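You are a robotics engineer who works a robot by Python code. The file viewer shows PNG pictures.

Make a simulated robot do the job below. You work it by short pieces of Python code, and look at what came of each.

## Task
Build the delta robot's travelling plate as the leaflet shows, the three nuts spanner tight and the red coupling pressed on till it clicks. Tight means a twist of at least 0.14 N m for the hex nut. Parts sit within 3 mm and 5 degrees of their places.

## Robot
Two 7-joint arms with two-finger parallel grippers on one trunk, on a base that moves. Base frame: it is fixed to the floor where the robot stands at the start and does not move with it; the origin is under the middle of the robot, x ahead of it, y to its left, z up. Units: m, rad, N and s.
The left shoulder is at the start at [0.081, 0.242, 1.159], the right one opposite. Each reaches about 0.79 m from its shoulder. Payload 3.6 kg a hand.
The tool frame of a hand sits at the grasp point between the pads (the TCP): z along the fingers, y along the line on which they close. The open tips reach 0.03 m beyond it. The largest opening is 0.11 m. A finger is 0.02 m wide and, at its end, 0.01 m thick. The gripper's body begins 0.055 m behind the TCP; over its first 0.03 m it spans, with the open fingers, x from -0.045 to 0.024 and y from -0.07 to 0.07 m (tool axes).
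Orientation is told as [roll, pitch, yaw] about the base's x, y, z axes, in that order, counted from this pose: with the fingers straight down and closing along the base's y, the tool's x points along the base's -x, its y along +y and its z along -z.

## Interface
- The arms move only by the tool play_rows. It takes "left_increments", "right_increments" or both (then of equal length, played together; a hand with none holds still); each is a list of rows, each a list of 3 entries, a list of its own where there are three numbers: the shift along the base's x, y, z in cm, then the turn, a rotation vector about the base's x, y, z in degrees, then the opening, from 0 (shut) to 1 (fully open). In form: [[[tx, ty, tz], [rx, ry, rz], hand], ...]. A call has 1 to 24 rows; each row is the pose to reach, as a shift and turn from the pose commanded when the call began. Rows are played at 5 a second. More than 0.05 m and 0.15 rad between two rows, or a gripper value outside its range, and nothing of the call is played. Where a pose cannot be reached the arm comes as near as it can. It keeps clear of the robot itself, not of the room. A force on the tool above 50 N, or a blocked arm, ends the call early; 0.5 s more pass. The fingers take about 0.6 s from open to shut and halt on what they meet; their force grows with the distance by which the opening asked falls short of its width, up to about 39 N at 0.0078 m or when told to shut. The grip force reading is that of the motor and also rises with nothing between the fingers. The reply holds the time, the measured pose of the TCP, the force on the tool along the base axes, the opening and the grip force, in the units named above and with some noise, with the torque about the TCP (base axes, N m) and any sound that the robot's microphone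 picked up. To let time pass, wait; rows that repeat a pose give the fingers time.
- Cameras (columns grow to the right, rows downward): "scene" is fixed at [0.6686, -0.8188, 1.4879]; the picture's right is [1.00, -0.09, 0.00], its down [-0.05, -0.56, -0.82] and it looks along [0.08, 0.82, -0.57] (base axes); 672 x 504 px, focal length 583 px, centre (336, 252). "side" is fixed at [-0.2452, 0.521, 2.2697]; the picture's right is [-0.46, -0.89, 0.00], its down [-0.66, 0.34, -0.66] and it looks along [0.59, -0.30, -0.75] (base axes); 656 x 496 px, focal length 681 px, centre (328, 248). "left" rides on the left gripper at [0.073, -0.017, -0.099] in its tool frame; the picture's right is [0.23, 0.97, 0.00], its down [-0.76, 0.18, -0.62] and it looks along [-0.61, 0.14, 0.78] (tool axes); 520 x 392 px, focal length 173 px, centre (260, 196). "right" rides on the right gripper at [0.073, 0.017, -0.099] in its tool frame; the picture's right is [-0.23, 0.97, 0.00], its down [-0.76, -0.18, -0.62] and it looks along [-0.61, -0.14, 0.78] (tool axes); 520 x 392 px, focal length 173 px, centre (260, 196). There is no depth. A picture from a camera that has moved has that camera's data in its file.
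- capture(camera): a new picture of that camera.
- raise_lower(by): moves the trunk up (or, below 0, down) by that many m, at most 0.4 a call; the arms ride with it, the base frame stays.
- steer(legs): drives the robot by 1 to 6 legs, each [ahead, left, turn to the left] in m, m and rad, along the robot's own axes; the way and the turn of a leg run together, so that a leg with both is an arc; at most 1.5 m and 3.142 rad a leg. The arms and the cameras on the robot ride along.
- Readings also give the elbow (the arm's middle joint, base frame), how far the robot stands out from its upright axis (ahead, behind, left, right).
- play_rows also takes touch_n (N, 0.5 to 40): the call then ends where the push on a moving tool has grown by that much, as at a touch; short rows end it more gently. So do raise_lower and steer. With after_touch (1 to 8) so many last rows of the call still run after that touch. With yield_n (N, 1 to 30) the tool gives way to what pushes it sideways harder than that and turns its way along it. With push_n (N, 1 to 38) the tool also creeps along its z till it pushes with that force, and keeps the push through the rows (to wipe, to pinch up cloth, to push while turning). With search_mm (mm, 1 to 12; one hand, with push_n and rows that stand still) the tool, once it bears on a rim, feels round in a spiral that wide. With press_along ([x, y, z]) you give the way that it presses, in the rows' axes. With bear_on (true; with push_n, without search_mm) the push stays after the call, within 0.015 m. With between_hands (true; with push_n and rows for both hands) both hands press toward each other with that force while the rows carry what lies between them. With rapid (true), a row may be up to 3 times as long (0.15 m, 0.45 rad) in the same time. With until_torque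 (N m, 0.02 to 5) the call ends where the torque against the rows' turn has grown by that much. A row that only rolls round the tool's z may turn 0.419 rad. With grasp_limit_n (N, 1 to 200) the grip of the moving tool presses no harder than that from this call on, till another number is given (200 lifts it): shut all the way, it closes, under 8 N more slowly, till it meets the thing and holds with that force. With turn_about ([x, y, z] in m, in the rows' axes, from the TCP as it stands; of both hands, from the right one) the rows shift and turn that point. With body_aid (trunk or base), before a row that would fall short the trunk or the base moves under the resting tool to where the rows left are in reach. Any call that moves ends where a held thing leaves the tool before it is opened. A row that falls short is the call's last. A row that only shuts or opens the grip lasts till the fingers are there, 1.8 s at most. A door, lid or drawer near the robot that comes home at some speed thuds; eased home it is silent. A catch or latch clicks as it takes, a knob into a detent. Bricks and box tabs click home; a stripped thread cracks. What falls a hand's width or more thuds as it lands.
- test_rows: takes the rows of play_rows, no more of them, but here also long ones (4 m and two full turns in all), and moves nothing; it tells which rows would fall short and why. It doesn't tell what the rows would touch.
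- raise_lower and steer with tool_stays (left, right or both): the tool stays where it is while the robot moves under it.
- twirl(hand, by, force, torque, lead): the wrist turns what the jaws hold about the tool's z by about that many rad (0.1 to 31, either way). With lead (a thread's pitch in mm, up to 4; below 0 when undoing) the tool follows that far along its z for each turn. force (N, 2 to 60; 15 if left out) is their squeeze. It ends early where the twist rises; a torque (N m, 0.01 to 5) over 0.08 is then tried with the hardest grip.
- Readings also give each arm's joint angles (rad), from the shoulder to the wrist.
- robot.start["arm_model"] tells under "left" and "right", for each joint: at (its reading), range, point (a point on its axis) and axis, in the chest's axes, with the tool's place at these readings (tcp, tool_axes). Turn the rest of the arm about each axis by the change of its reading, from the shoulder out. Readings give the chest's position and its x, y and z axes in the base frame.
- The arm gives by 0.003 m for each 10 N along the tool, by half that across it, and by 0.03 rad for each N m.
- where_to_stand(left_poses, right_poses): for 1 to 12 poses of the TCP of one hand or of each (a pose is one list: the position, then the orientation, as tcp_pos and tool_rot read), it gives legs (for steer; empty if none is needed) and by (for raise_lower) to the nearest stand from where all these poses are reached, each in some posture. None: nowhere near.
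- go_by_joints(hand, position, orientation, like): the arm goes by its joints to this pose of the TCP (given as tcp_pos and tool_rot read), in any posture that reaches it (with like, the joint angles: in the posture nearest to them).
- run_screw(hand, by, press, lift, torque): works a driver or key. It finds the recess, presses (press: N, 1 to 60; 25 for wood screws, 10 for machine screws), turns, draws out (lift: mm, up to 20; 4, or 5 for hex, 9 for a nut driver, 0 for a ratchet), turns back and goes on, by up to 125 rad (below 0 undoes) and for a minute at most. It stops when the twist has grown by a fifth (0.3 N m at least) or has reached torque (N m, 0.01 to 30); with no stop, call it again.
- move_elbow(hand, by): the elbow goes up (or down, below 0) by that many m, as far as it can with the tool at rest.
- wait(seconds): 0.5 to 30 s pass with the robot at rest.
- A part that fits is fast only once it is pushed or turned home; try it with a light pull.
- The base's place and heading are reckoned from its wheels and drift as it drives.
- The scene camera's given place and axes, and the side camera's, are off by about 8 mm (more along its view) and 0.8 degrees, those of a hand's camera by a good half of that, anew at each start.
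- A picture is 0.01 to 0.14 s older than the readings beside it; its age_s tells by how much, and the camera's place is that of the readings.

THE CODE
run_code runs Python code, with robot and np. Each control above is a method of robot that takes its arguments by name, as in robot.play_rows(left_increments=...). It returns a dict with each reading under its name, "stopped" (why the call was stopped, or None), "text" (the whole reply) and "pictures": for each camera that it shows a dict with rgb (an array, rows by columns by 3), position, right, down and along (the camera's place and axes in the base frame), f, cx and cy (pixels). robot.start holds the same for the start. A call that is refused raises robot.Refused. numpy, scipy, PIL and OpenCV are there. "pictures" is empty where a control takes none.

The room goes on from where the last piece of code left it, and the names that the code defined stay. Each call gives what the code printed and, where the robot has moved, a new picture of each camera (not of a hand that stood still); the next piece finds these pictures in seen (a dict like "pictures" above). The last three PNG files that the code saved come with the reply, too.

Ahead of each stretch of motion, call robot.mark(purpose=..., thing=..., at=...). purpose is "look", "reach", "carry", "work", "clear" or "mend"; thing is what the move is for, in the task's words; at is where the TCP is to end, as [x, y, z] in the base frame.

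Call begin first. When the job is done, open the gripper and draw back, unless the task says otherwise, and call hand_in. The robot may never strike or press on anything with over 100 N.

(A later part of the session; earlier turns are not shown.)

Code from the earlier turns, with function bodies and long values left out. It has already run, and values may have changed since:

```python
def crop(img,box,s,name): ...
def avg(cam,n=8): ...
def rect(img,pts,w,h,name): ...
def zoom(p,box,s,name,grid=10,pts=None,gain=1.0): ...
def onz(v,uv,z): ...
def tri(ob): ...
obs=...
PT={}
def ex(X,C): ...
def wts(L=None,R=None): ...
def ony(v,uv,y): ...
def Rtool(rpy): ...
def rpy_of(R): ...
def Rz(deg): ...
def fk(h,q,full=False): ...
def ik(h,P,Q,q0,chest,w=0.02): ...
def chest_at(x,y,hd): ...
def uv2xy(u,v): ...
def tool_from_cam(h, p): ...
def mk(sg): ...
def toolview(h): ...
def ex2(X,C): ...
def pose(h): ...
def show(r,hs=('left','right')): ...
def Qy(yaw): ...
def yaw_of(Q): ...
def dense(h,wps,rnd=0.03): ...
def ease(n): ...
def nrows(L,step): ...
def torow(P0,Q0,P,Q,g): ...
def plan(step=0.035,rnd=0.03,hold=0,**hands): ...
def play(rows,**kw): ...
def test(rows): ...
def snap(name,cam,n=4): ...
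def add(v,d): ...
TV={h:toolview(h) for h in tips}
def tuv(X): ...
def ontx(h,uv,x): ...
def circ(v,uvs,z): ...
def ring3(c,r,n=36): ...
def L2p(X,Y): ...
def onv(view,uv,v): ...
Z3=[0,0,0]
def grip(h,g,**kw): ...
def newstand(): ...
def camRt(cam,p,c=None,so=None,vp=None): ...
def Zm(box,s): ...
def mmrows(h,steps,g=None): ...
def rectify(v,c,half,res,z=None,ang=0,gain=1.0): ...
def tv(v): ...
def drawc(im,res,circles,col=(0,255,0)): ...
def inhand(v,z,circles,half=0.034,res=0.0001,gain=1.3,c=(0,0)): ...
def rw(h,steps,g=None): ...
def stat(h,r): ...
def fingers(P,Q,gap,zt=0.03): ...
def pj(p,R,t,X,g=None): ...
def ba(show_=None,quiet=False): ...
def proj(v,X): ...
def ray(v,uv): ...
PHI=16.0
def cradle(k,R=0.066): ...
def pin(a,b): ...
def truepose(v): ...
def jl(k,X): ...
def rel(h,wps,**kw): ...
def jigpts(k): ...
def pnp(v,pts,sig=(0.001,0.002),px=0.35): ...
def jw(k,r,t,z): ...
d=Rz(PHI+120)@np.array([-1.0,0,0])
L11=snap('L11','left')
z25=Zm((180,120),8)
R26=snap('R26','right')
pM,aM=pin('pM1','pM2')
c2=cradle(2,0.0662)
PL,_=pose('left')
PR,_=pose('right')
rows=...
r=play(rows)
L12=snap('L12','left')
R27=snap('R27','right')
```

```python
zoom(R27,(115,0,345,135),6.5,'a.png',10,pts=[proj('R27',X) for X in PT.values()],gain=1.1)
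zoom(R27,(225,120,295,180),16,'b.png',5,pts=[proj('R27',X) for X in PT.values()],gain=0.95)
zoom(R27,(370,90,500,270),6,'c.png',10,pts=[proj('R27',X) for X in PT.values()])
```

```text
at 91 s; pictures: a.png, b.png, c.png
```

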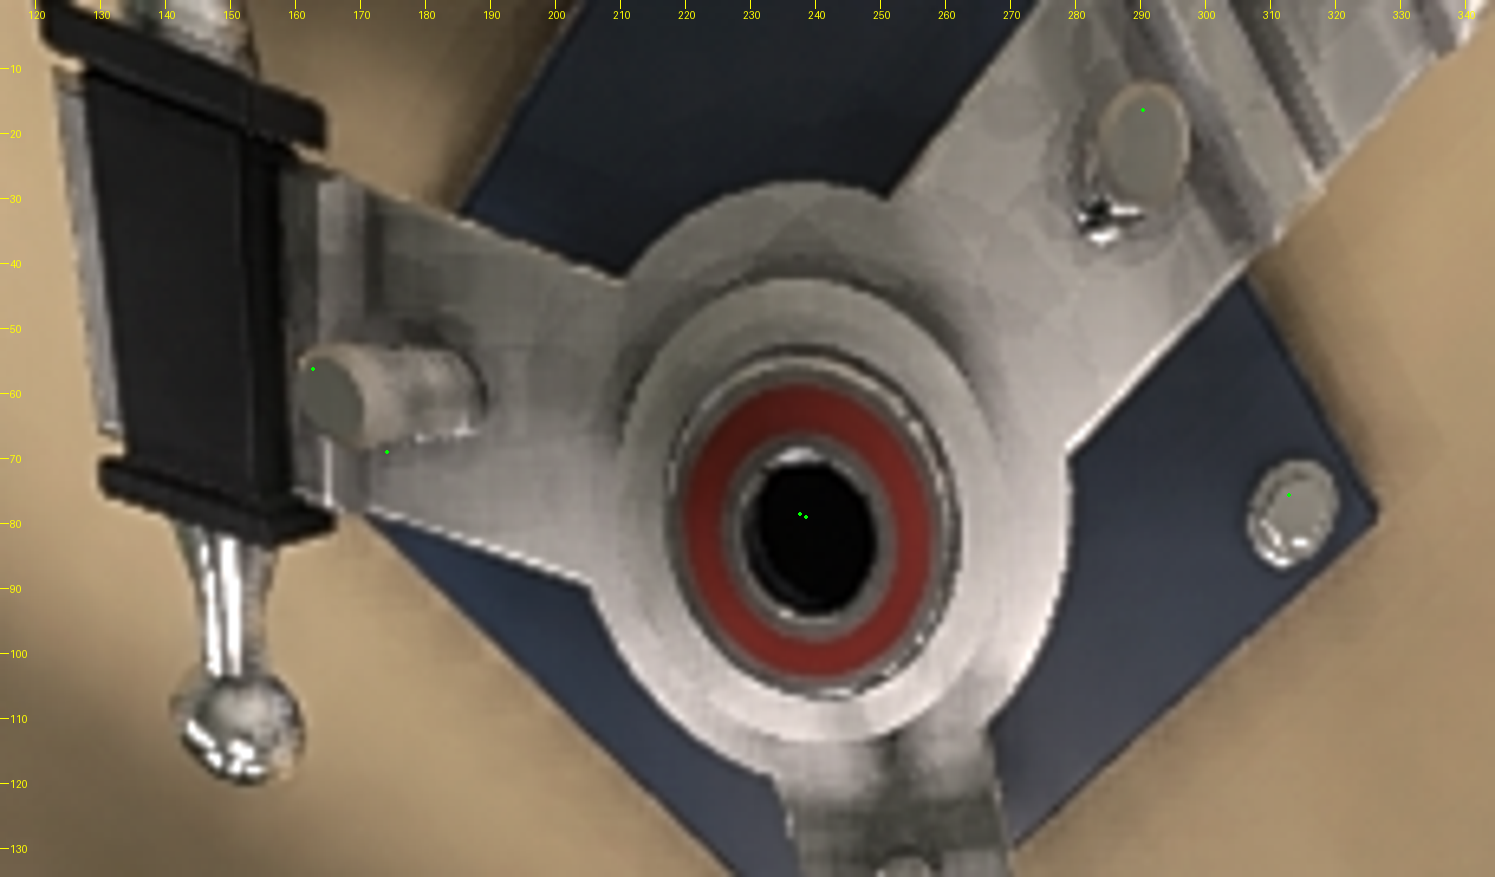

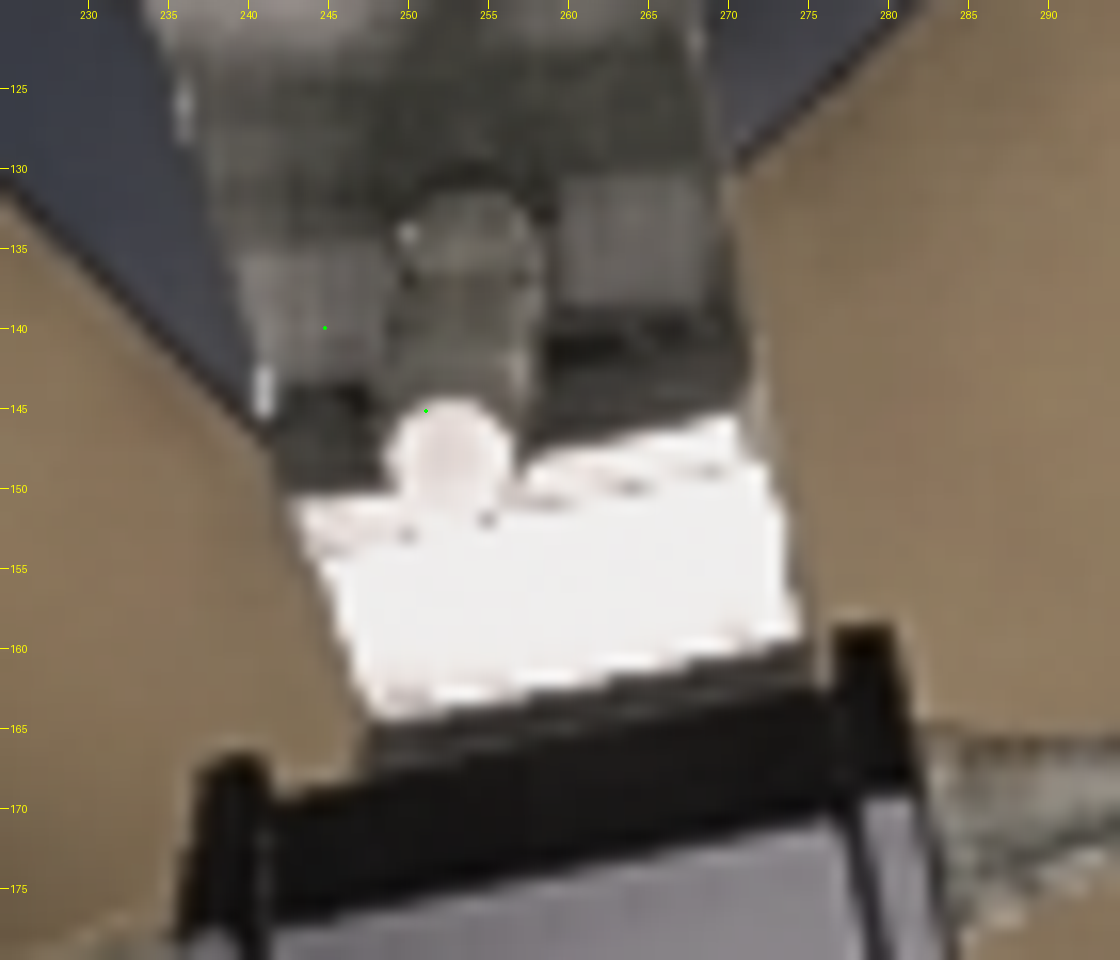

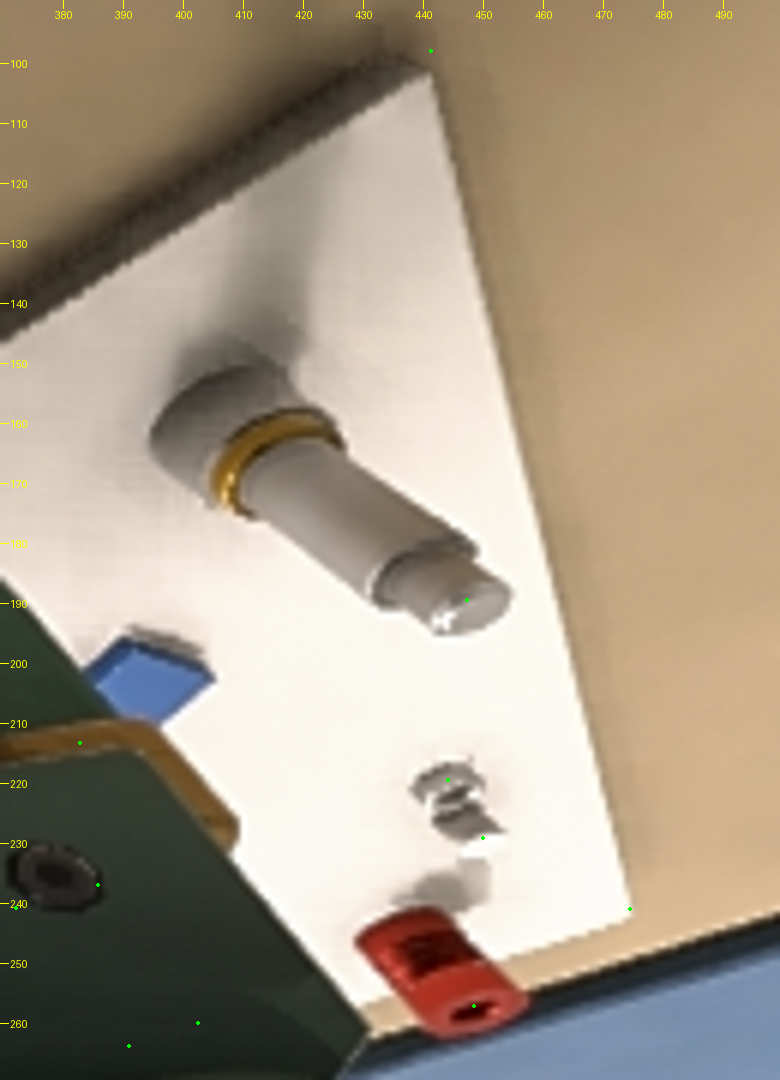

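```python
a=Zm((115,0),6.5);b=Zm((225,120),16);c=Zm((370,90),6);d_=Zm((150,60),6);e=Zm((170,80),7)
add('R27',{'s0':a(1147,142),'s1':a(330,396),'s2':b(450,458),'J3':a(1294,513),'btop':a(807,534),'T2':c(432,72),'T3':c(633,917),'shaft':c(476,607),'T1':d_(738,900),'nA':d_(942,932),'coup':c(474,1012)})
add('L12',{'pM1':e(367,448),'pM2':e(902,563)})
for n in('s0','s1','s2'):
    for v in('S0','D4'): obs[n].pop(v,None)
SIGV=[0.0009,0.002]
ba(['J0','J1','J2','J3','s1','s0','s2','btop','hub','pM1','pM2','shaft','nA','coup'])
JC=np.array([*((PT['J0']+PT['J1']+PT['J2']+PT['J3'])/4)[:2],0]); sc=(PT['s0']+PT['s1']+PT['s2'])/3
print(JC,sc,[(round(np.linalg.norm(PT[n]-sc),4),round(np.degrees(np.arctan2(*(PT[n]-sc)[1::-1])),1)) for n in('s0','s1','s2')])
P4,Q4=truepose('R25'); zp=P4[2]-PT['pR1'][2]; print(zp)
pinR=[onz(TV['right'],uv,zp) for uv in [z25(274,524),z25(1057,373)]]; print(pinR)
P,Q=truepose('R27'); print(P,np.degrees(rpy_of(Q)),[jl(2,P+Q@x) for x in pinR])
print([jl(2,onz('R27',b(*q),0.9185)) for q in [(292,502),(738,415)]],[jl(2,onz('R27',b(*q),0.9115)) for q in [(370,722),(803,637)]])
```

```text
cost 119.0 632 272 8 G [ 0.0093  0.0006  0.0285 -0.     -0.    ] [0.0001 0.0002 0.0009 0.     0.    ]
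scene [ -5.7079  -3.5461 -20.6348] [ 0.5494 -0.4595 -0.2264] sd [2.1 1.5 1.6]
side [  2.0467  -0.5528 -12.6416] [0.1963 0.1434 0.2658] sd [3.3 3.2 2. ]
left [-1.7495  1.915  -6.1661] [ 0.1116 -0.5375  0.2202] sd [0.3 0.6 0.7]
right [-0.2928 -1.9897 -4.1038] [-0.4113 -0.1662  0.003 ] sd [0.2 0.6 0.7]
{0: ([2.9, -1.4], -0.71), 1: ([-0.1, 1.9], -0.93), 2: ([0.6, 1.5], -0.98), 3: ([0.0, 0.0], 0.0)}
{'R23': [0.3, 0.1, -0.0, 0.1, -0.1, 0.1], 'L9': [-1.0, -0.5, 0.0, -0.2, 1.2, -0.2], 'R24': [-0.5, -0.5, 0.4, -0.5, 0.5, -0.5], 'R25': [0.4, -0.1, -0.4, -0.1, -0.5, 0.1], 'L12': [-0.4, -0.3, 0.3, -0.4, 0.3, -0.1], 'R27': [-0.1, 1.7, -0.3, 0.6, 0.7, -0.0]}
nA [ 0.6494 -0.147   0.8647] [0.5 0.5 0.8] {'R0': [0.4, 0.0], 'L0': [-0.1, -0.3], 'R1': [-0.2, -0.2], 'L1': [0.5, 0.1], 'R27': [0.3, 0.8]}
shaft [ 0.7976 -0.1075  0.9291] [0.5 0.4 0.8] {'D0': [0.3, 0.1], 'R0': [0.1, 0.4], 'R1': [0.4, 0.8], 'R7': [0.2, 0.1], 'R27': [-0.9, 0.2]}
coup [ 0.8563 -0.3465  0.891 ] [0.6 0.6 0.9] {'L0': [-0.2, 0.3], 'R1': [0.3, -0.2], 'L1': [0.2, 0.1], 'R6': [-0.1, -0.1], 'R27': [0.2, 0.1]}
J0 [0.6196 0.0098 0.8602] [0.5 0.5 0.8] {'D0': [-0.1, -0.1], 'L0': [0.3, -0.3], 'R8': [-0.1, 0.1], 'R15': [-0.0, 0.0], 'L9': [0.0, 0.0]}
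J1 [0.5925 0.104  0.86  ] [0.5 0.5 0.8] {'R0': [0.2, -0.0], 'L8': [0.1, 0.1], 'D4': [0.1, 0.3], 'R8': [-0.1, -0.0], 'L9': [0.1, 0.1]}
J3 [0.714  0.0364 0.8602] [0.4 0.4 0.8] {'D0': [0.1, 0.2], 'L1': [-0.1, -0.2], 'L2': [0.1, 0.1], 'R7': [0.0, -0.1], 'R27': [0.1, -0.1]}
pM1 [0.6628 0.314  0.8588] [0.5 0.5 0.8] {'L1': [-0.4, 0.2], 'D3': [0.1, -0.1], 'L8': [-0.0, -0.0], 'L9': [0.5, -0.0], 'L12': [-0.1, 0.0]}
pM2 [0.7397 0.3501 0.8588] [0.6 0.5 0.9] {'L0': [-0.2, 0.7], 'D0': [-0.1, 0.2], 'L1': [0.1, 0.1], 'L9': [-0.3, -0.2], 'L12': [0.0, -0.0]}
J2 [0.6871 0.1311 0.8601] [0.5 0.5 0.8] {'L0': [0.1, 0.2], 'L8': [-0.1, -0.0], 'D4': [-0.1, 0.1], 'R8': [-0.2, 0.1], 'R15': [-0.0, -0.0]}
hub [0.6533 0.0697 0.9204] [0.7 0.8 0.5] {'D4': [0.0, -0.2], 'S0': [-0.1, -0.2]}
s0 [0.6946 0.0819 0.9424] [0.5 0.4 1. ] {'R15': [0.1, -0.5], 'R27': [0.1, 0.0]}
s1 [0.6221 0.1002 0.9421] [0.4 0.4 0.9] {'R8': [0.1, 0.1], 'R15': [0.1, 0.1], 'L9': [-0.6, -0.1], 'R23': [-0.0, 0.0], 'R27': [-0.1, -0.0]}
s2 [0.6427 0.0287 0.9422] [0.4 0.5 1. ] {'R8': [-0.1, -0.1], 'R15': [-0.2, 0.2], 'R27': [-0.1, -0.3]}
btop [0.6529 0.0706 0.9224] [0.5 0.4 1. ] {'L9': [0.1, 0.0], 'R23': [0.0, -0.0], 'R27': [0.0, 0.1]}
[0.6533 0.0703 0.    ] [0.6531 0.0703 0.9422] [(np.float64(0.0431), np.float64(15.7)), (np.float64(0.0431), np.float64(136.1)), (np.float64(0.0429), np.float64(-104.1))]
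0.0248584646418073
[array([-0.001 , -0.0426,  0.0249]), array([-0.0012,  0.0432,  0.0249])]
[0.638  0.0059 0.9712] [  -0.181     0.2207 -103.7987] [array([ 67.3069, -41.9312, 946.5184]), array([ 67.2055,  43.8615, 946.2466])]
[array([ 53.5404, -13.3775, 918.5   ]), array([ 54.0565,  13.3186, 918.5   ])] [array([ 72.2384, -14.1409, 911.5   ]), array([ 72.4064,  14.4391, 911.5   ])]
at 91 s; pictures: none, as the robot has not moved
```

```python
pM,aM=pin('pM1','pM2')
PLt,QLt=truepose('L12')
d=Rz(PHI+240)@np.array([-0.0011,-0.001,0]); dl=np.array([pM[0],pM[1],0.8835])-PLt; dy=aM-90-yaw_of(QLt); print(dl,dy)
rows=plan(right=rel('right',[(d+[0,0,-0.007],-0.1,0),(d+[0,0,-0.019],-0.1,0)]),left=rel('left',[(dl*[1,1,0.3],dy,1),(dl,dy,1)]),step=0.012,rnd=0.005)
r=play(rows)
L13=snap('L13','left');R28=snap('R28','right')
zoom(R28,(195,60,345,210),9,'a.png',10,pts=list(proj('R28',jigpts(2)))+[proj('R28',PT[n]) for n in('J3','s2','btop')],gain=1.0)
zoom(L13,(180,120,350,220),8,'b.png',10,pts=[proj('L13',X) for X in PT.values()],gain=1.2)
print(pose('left')[0],pose('right')[0])
```

```text
[-0.0004 -0.0026 -0.0464] -0.1439741063918376
t 93.0 stopped None
  right [0.6376, 0.0062, 0.9531] [  -0.2    0.3 -103.6] F [0.4, 0.5, -1.1] T [0.0, 0.02, 0.02] gap 0.0991 12.0 q [ 1.74  0.19 -1.62  2.01 -2.18  1.85  0.22]
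  left [0.7018, 0.3305, 0.8841] [ -0.2   0.1 -65. ] F [-0.4, -0.8, 0.4] T [0.0, 0.0, -0.02] gap 0.1097 0.1 q [ 1.52  0.93 -1.53  1.68  1.96 -1.75 -0.16]
  | left joints allow a turn about the tool's z of: [2.967, -3.316]
  | right joints allow a turn about the tool's z of: [3.142, -3.316]
[0.7031 0.331  0.8833] [0.637  0.0063 0.9526]
at 93 s; pictures: scene, right, left, side, a.png, b.png
```

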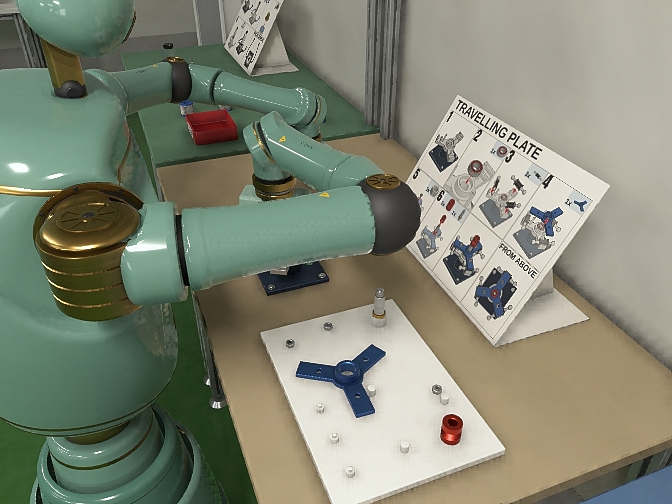

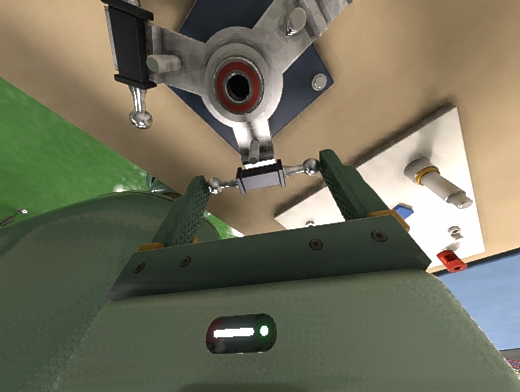

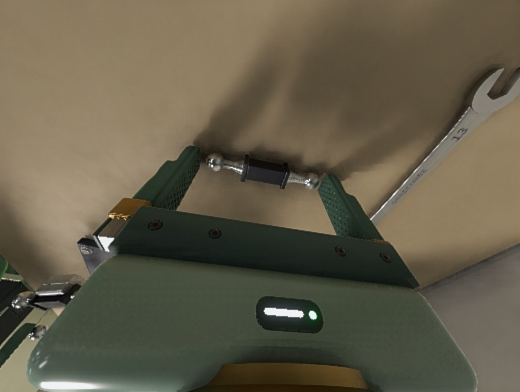

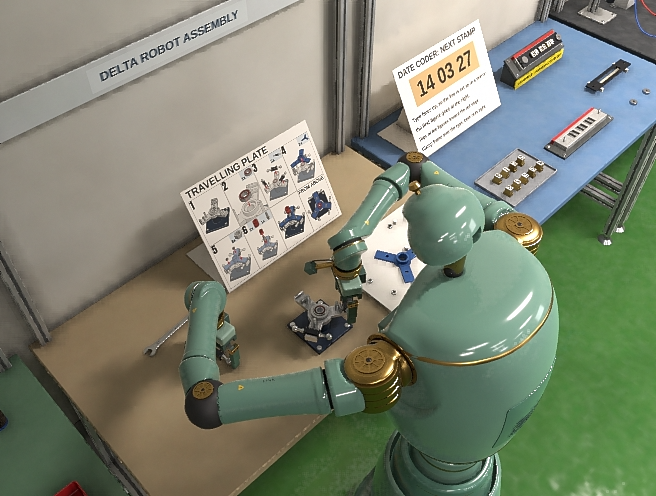

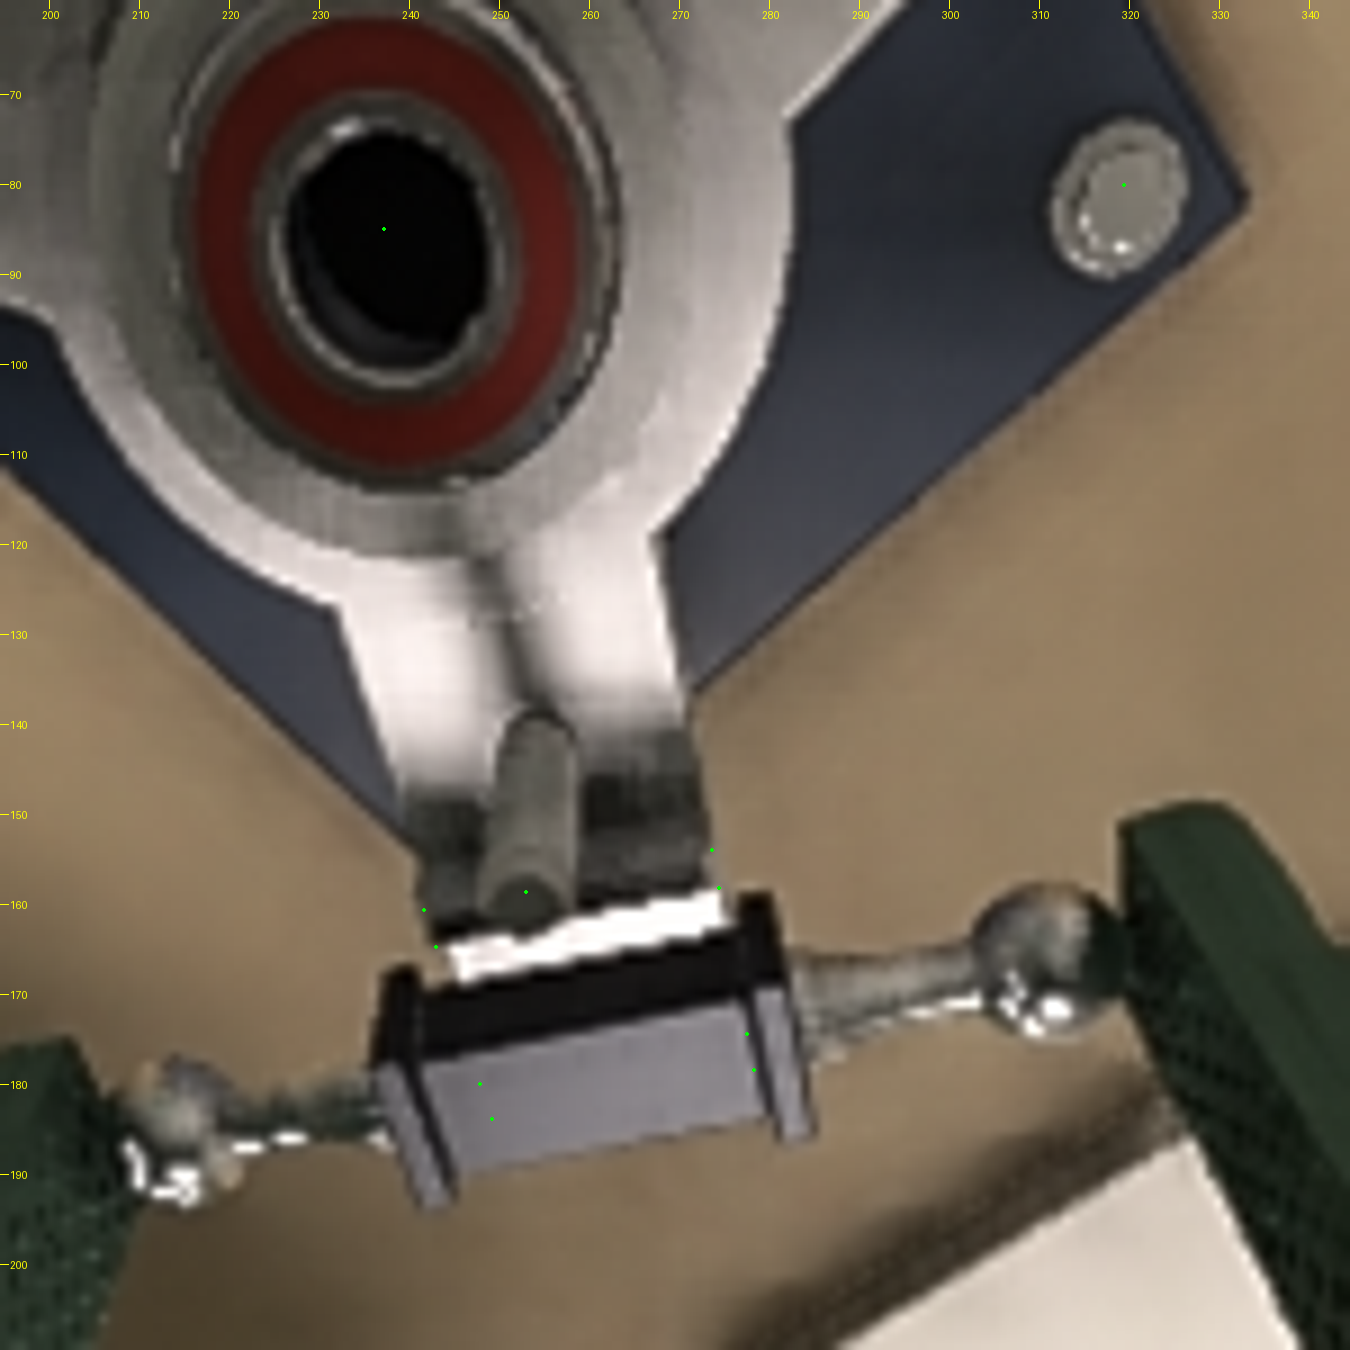

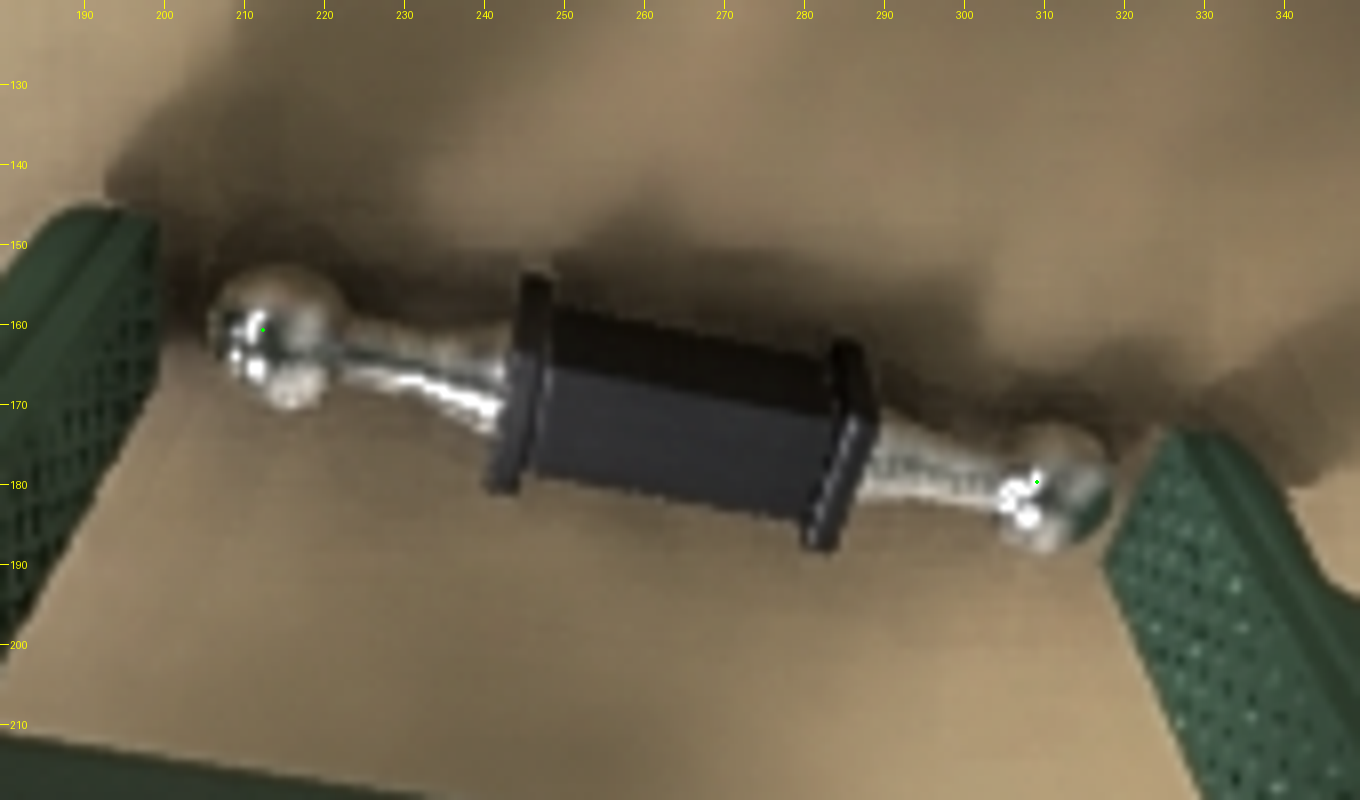

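```python
a=Zm((195,60),9)
add('L13',{'pM1':z25(277,336),'pM2':z25(1050,488)})
P,Q=pnp('R28',[('J3',a(1120,199)),('btop',a(386,253)),('s2',a(527,908))])
q=np.array([jl(2,P+Q@x) for x in pinR]); print(P,q)
e=q.mean(0); d=Rz(PHI+240)@np.array([66.2-e[0],-e[1],0])*0.8; print(d)
assert np.linalg.norm(d)<2
robot.mark(purpose='carry',thing='second ball pin',at=[float(c2[0]),float(c2[1]),0.943])
r=play(rw('right',[(d[0],d[1],-1.5)]+[(d[0],d[1],-1.5-2*k) for k in range(1,8)]),touch_n=4); P,Q=stat('right',r)
R29=snap('R29','right')
zoom(R29,(195,120,345,210),9,'a.png',10,pts=list(proj('R29',jigpts(2))),gain=1.0)
```

```text
R28 vp [ 0.6  1.2  0.   0.1 -0.4 -0.6] res [[0.1, 0.2], [-0.0, -0.2], [-0.0, -0.0]]
[0.6376 0.0076 0.9526] [[ 65.705  -42.6767 927.8206]
 [ 65.7943  43.1164 927.6577]]
[-0.2578 -0.307   0.    ]
t 95.1 stopped stopped in row 8 (right hand): the force on the tool changed by as much as was asked; the commanded pose now lies on the row's line, as far along as the tool got
  right [0.6372, 0.0051, 0.942] [  -0.2    0.3 -103.6] F [0.5, 0.9, -2.0] T [-0.01, -0.06, 0.0] gap 0.0991 11.8 q [ 1.72  0.19 -1.64  2.   -2.2   1.83  0.22]
  | right joints allow a turn about the tool's z of: [3.142, -3.316]
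  | stopped in row 8 (right hand): the force on the tool changed by as much as was asked; the commanded pose now lies on the row's line, as far along as the tool got
   cam pose [0.6362 0.0075 0.9427] [  -0.1527    0.1349 -103.915 ] mean None
at 95 s; pictures: scene, right, side, a.png
```

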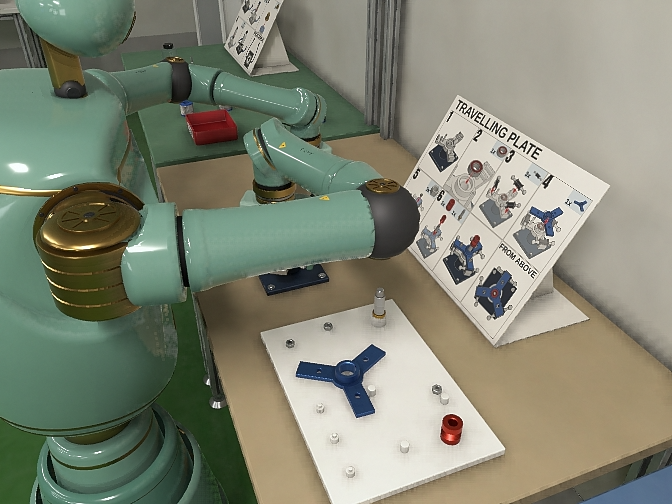

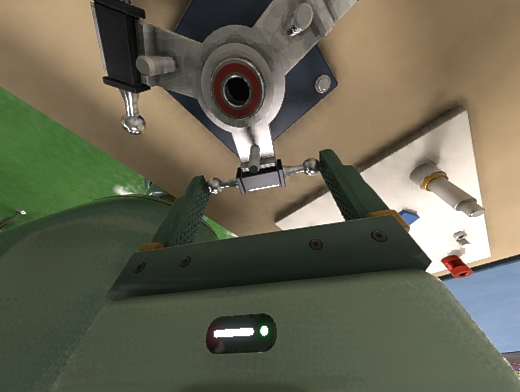

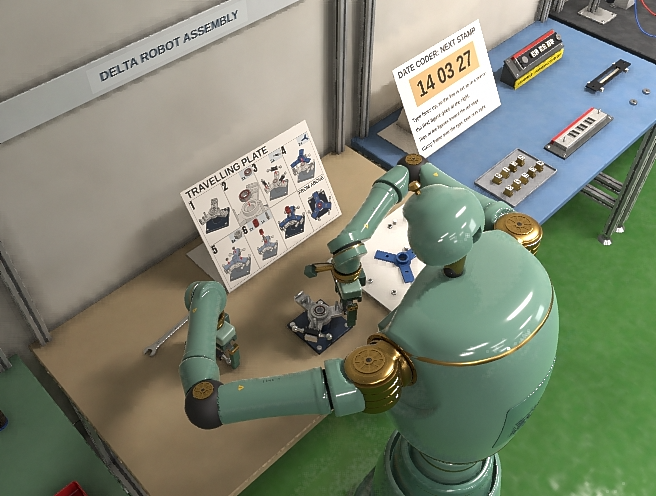

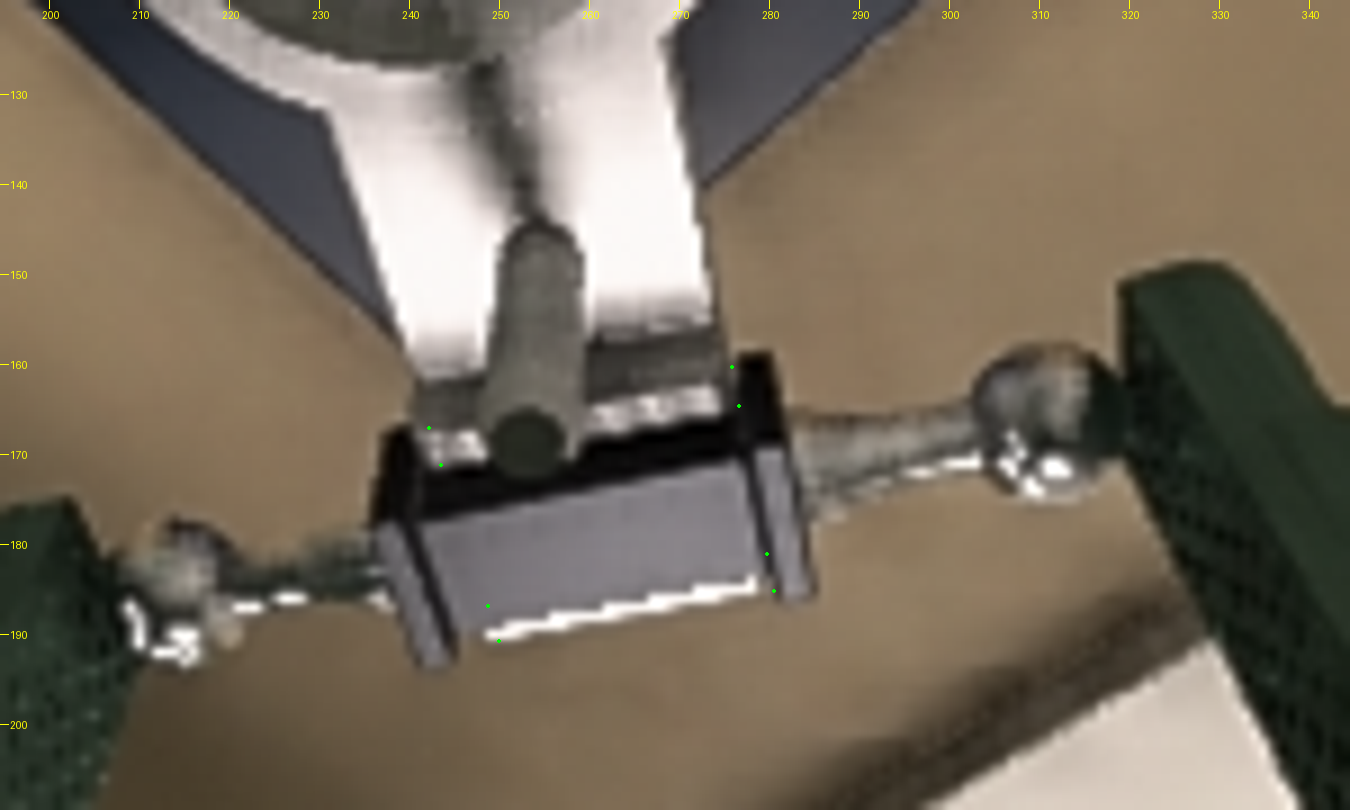

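```python
robot.mark(purpose='clear',thing='second ball pin (right hand lets go); left hand grips the third',at=[0.637,0.007,0.943])
r=play({'left_increments':[[Z3,Z3,0.0]],'right_increments':[[Z3,Z3,1.0]]},grasp_limit_n=15)
L14=snap('L14','left')
ba(['pM1','pM2','h1','h2','h3','bhub'],True)
bc=(PT['h1']+PT['h2']+PT['h3'])/3
aB=np.mean([(np.degrees(np.arctan2(*(PT[n]-bc)[1::-1]))-o) for n,o in(('h1',240),('h2',120),('h3',0))]); print(bc,aB,[np.linalg.norm(PT[n]-bc) for n in('h1','h2','h3')])
c0=cradle(0,0.0662)
PL,_=pose('left');PR,_=pose('right')
rows=plan(right=[(PR+[0,0,0.05],None,1),((bc[0]-0.02,bc[1]+0.06,0.985),aB,0.5),((bc[0],bc[1],0.95),aB,0.43)],
          left=[(PL+[0,0,0.07],None,0),((c0[0],c0[1]+0.09,0.99),PHI-15,0),((c0[0],c0[1],0.975),PHI,0)],step=0.036,rnd=0.025)
test(rows)
zoom(L14,(180,120,350,220),8,'a.png',10,gain=1.2)
assert 0.097<r['left_finger_gap']<0.101
robot.mark(purpose='carry',thing='third ball pin (left hand); right hand reaches for the blue plate',at=[float(c0[0]),float(c0[1]),0.942])
r=play(rows)
L15=snap('L15','left');R30=snap('R30','right')
zoom(L15,(150,0,420,200),5.5,'b.png',10,pts=[proj('L15',X) for X in PT.values()]+list(proj('L15',jigpts(0))),gain=1.1)
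zoom(R30,(160,50,380,230),6.5,'c.png',10,pts=[proj('R30',X) for X in PT.values()],gain=1.2)
```

```text
t 96.0 stopped None
  left [0.7018, 0.3307, 0.8844] [ -0.3   0.1 -65. ] F [-0.9, 0.2, 1.5] T [0.0, -0.02, -0.01] gap 0.0988 14.7 q [ 1.52  0.93 -1.53  1.68  1.97 -1.75 -0.16]
  right [0.6367, 0.0065, 0.9417] [  -0.2    0.3 -103.6] F [0.8, -0.1, 0.6] T [-0.06, 0.0, 0.0] gap 0.11 0.0 q [ 1.72  0.19 -1.64  2.   -2.2   1.83  0.22]
  | left joints allow a turn about the tool's z of: [2.967, -3.316]
  | right joints allow a turn about the tool's z of: [3.142, -3.316]
cost 120.1 642 278 6 G [ 0.0093  0.0006  0.0285 -0.     -0.    ] [0.0001 0.0002 0.0009 0.     0.    ]
scene [ -5.8606  -3.4738 -20.5943] [ 0.5532 -0.4487 -0.2264] sd [2.1 1.5 1.6]
side [  1.9995  -0.638  -12.6294] [0.1947 0.145  0.2738] sd [3.3 3.2 2. ]
left [-1.7751  1.8951 -6.153 ] [ 0.1034 -0.5358  0.2295] sd [0.3 0.6 0.7]
right [-0.2805 -1.9881 -4.0813] [-0.4131 -0.1702  0.0128] sd [0.2 0.6 0.7]
h1 [ 0.6906 -0.2136  0.8685] [0.5 0.5 0.8] {'R0': [0.1, -0.4], 'L0': [0.1, 0.1], 'R1': [-0.1, 0.1], 'L1': [-0.2, 0.1], 'L2': [0.1, -0.0]}
h2 [ 0.763  -0.1965  0.8685] [0.5 0.4 0.8] {'L1': [-0.1, 0.0], 'L2': [0.0, -0.1], 'R2': [0.1, -0.1], 'R6': [-0.0, -0.1], 'R7': [-0.1, 0.2]}
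h3 [ 0.7411 -0.2678  0.8684] [0.5 0.4 0.8] {'L1': [-0.1, -0.1], 'R2': [-0.1, 0.2], 'R6': [0.2, -0.0], 'R3': [0.2, 0.3], 'R7': [0.2, -0.2]}
bhub [ 0.7314 -0.2261  0.8797] [0.5 0.5 0.9] {'S0': [-0.1, -0.0], 'D0': [0.3, 0.1], 'R1': [0.1, 0.1], 'L1': [0.0, 0.1]}
pM1 [0.6631 0.3141 0.8588] [0.5 0.5 0.8] {'D3': [0.1, -0.1], 'L8': [0.0, 0.0], 'L9': [0.5, -0.0], 'L12': [-0.1, 0.0], 'L13': [-0.0, -0.0]}
pM2 [0.7401 0.3502 0.8588] [0.6 0.5 0.8] {'D0': [-0.2, 0.2], 'L1': [0.1, 0.1], 'L9': [-0.3, -0.2], 'L12': [0.1, -0.0], 'L13': [-0.0, -0.0]}
[ 0.7316 -0.226   0.8684] -76.89705823363978 [np.float64(0.042780334330831414), np.float64(0.04304719597631658), np.float64(0.04289057494009823)]
17 rows: every row is in reach
t 100.0 stopped None
  right [0.7331, -0.2274, 0.9491] [ -0.1   0.  -77.1] F [1.2, 0.5, -0.5] T [0.0, 0.01, 0.0] gap 0.0469 0.1 q [ 1.88  1.07 -1.8   2.34 -2.13  1.74 -0.75]
  left [0.7151, 0.0854, 0.9771] [ 0.1  0.2 15.6] F [0.1, -0.7, -0.9] T [0.02, 0.01, -0.03] gap 0.0988 13.9 q [ 1.98  0.41 -1.82  1.84  2.23 -1.64  1.84]
  | left joints allow a turn about the tool's z of: [5.585, -1.92]
  | right joints allow a turn about the tool's z of: [4.363, -2.269]
at 100 s; pictures: scene, right, left, side, a.png, b.png, c.png
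```

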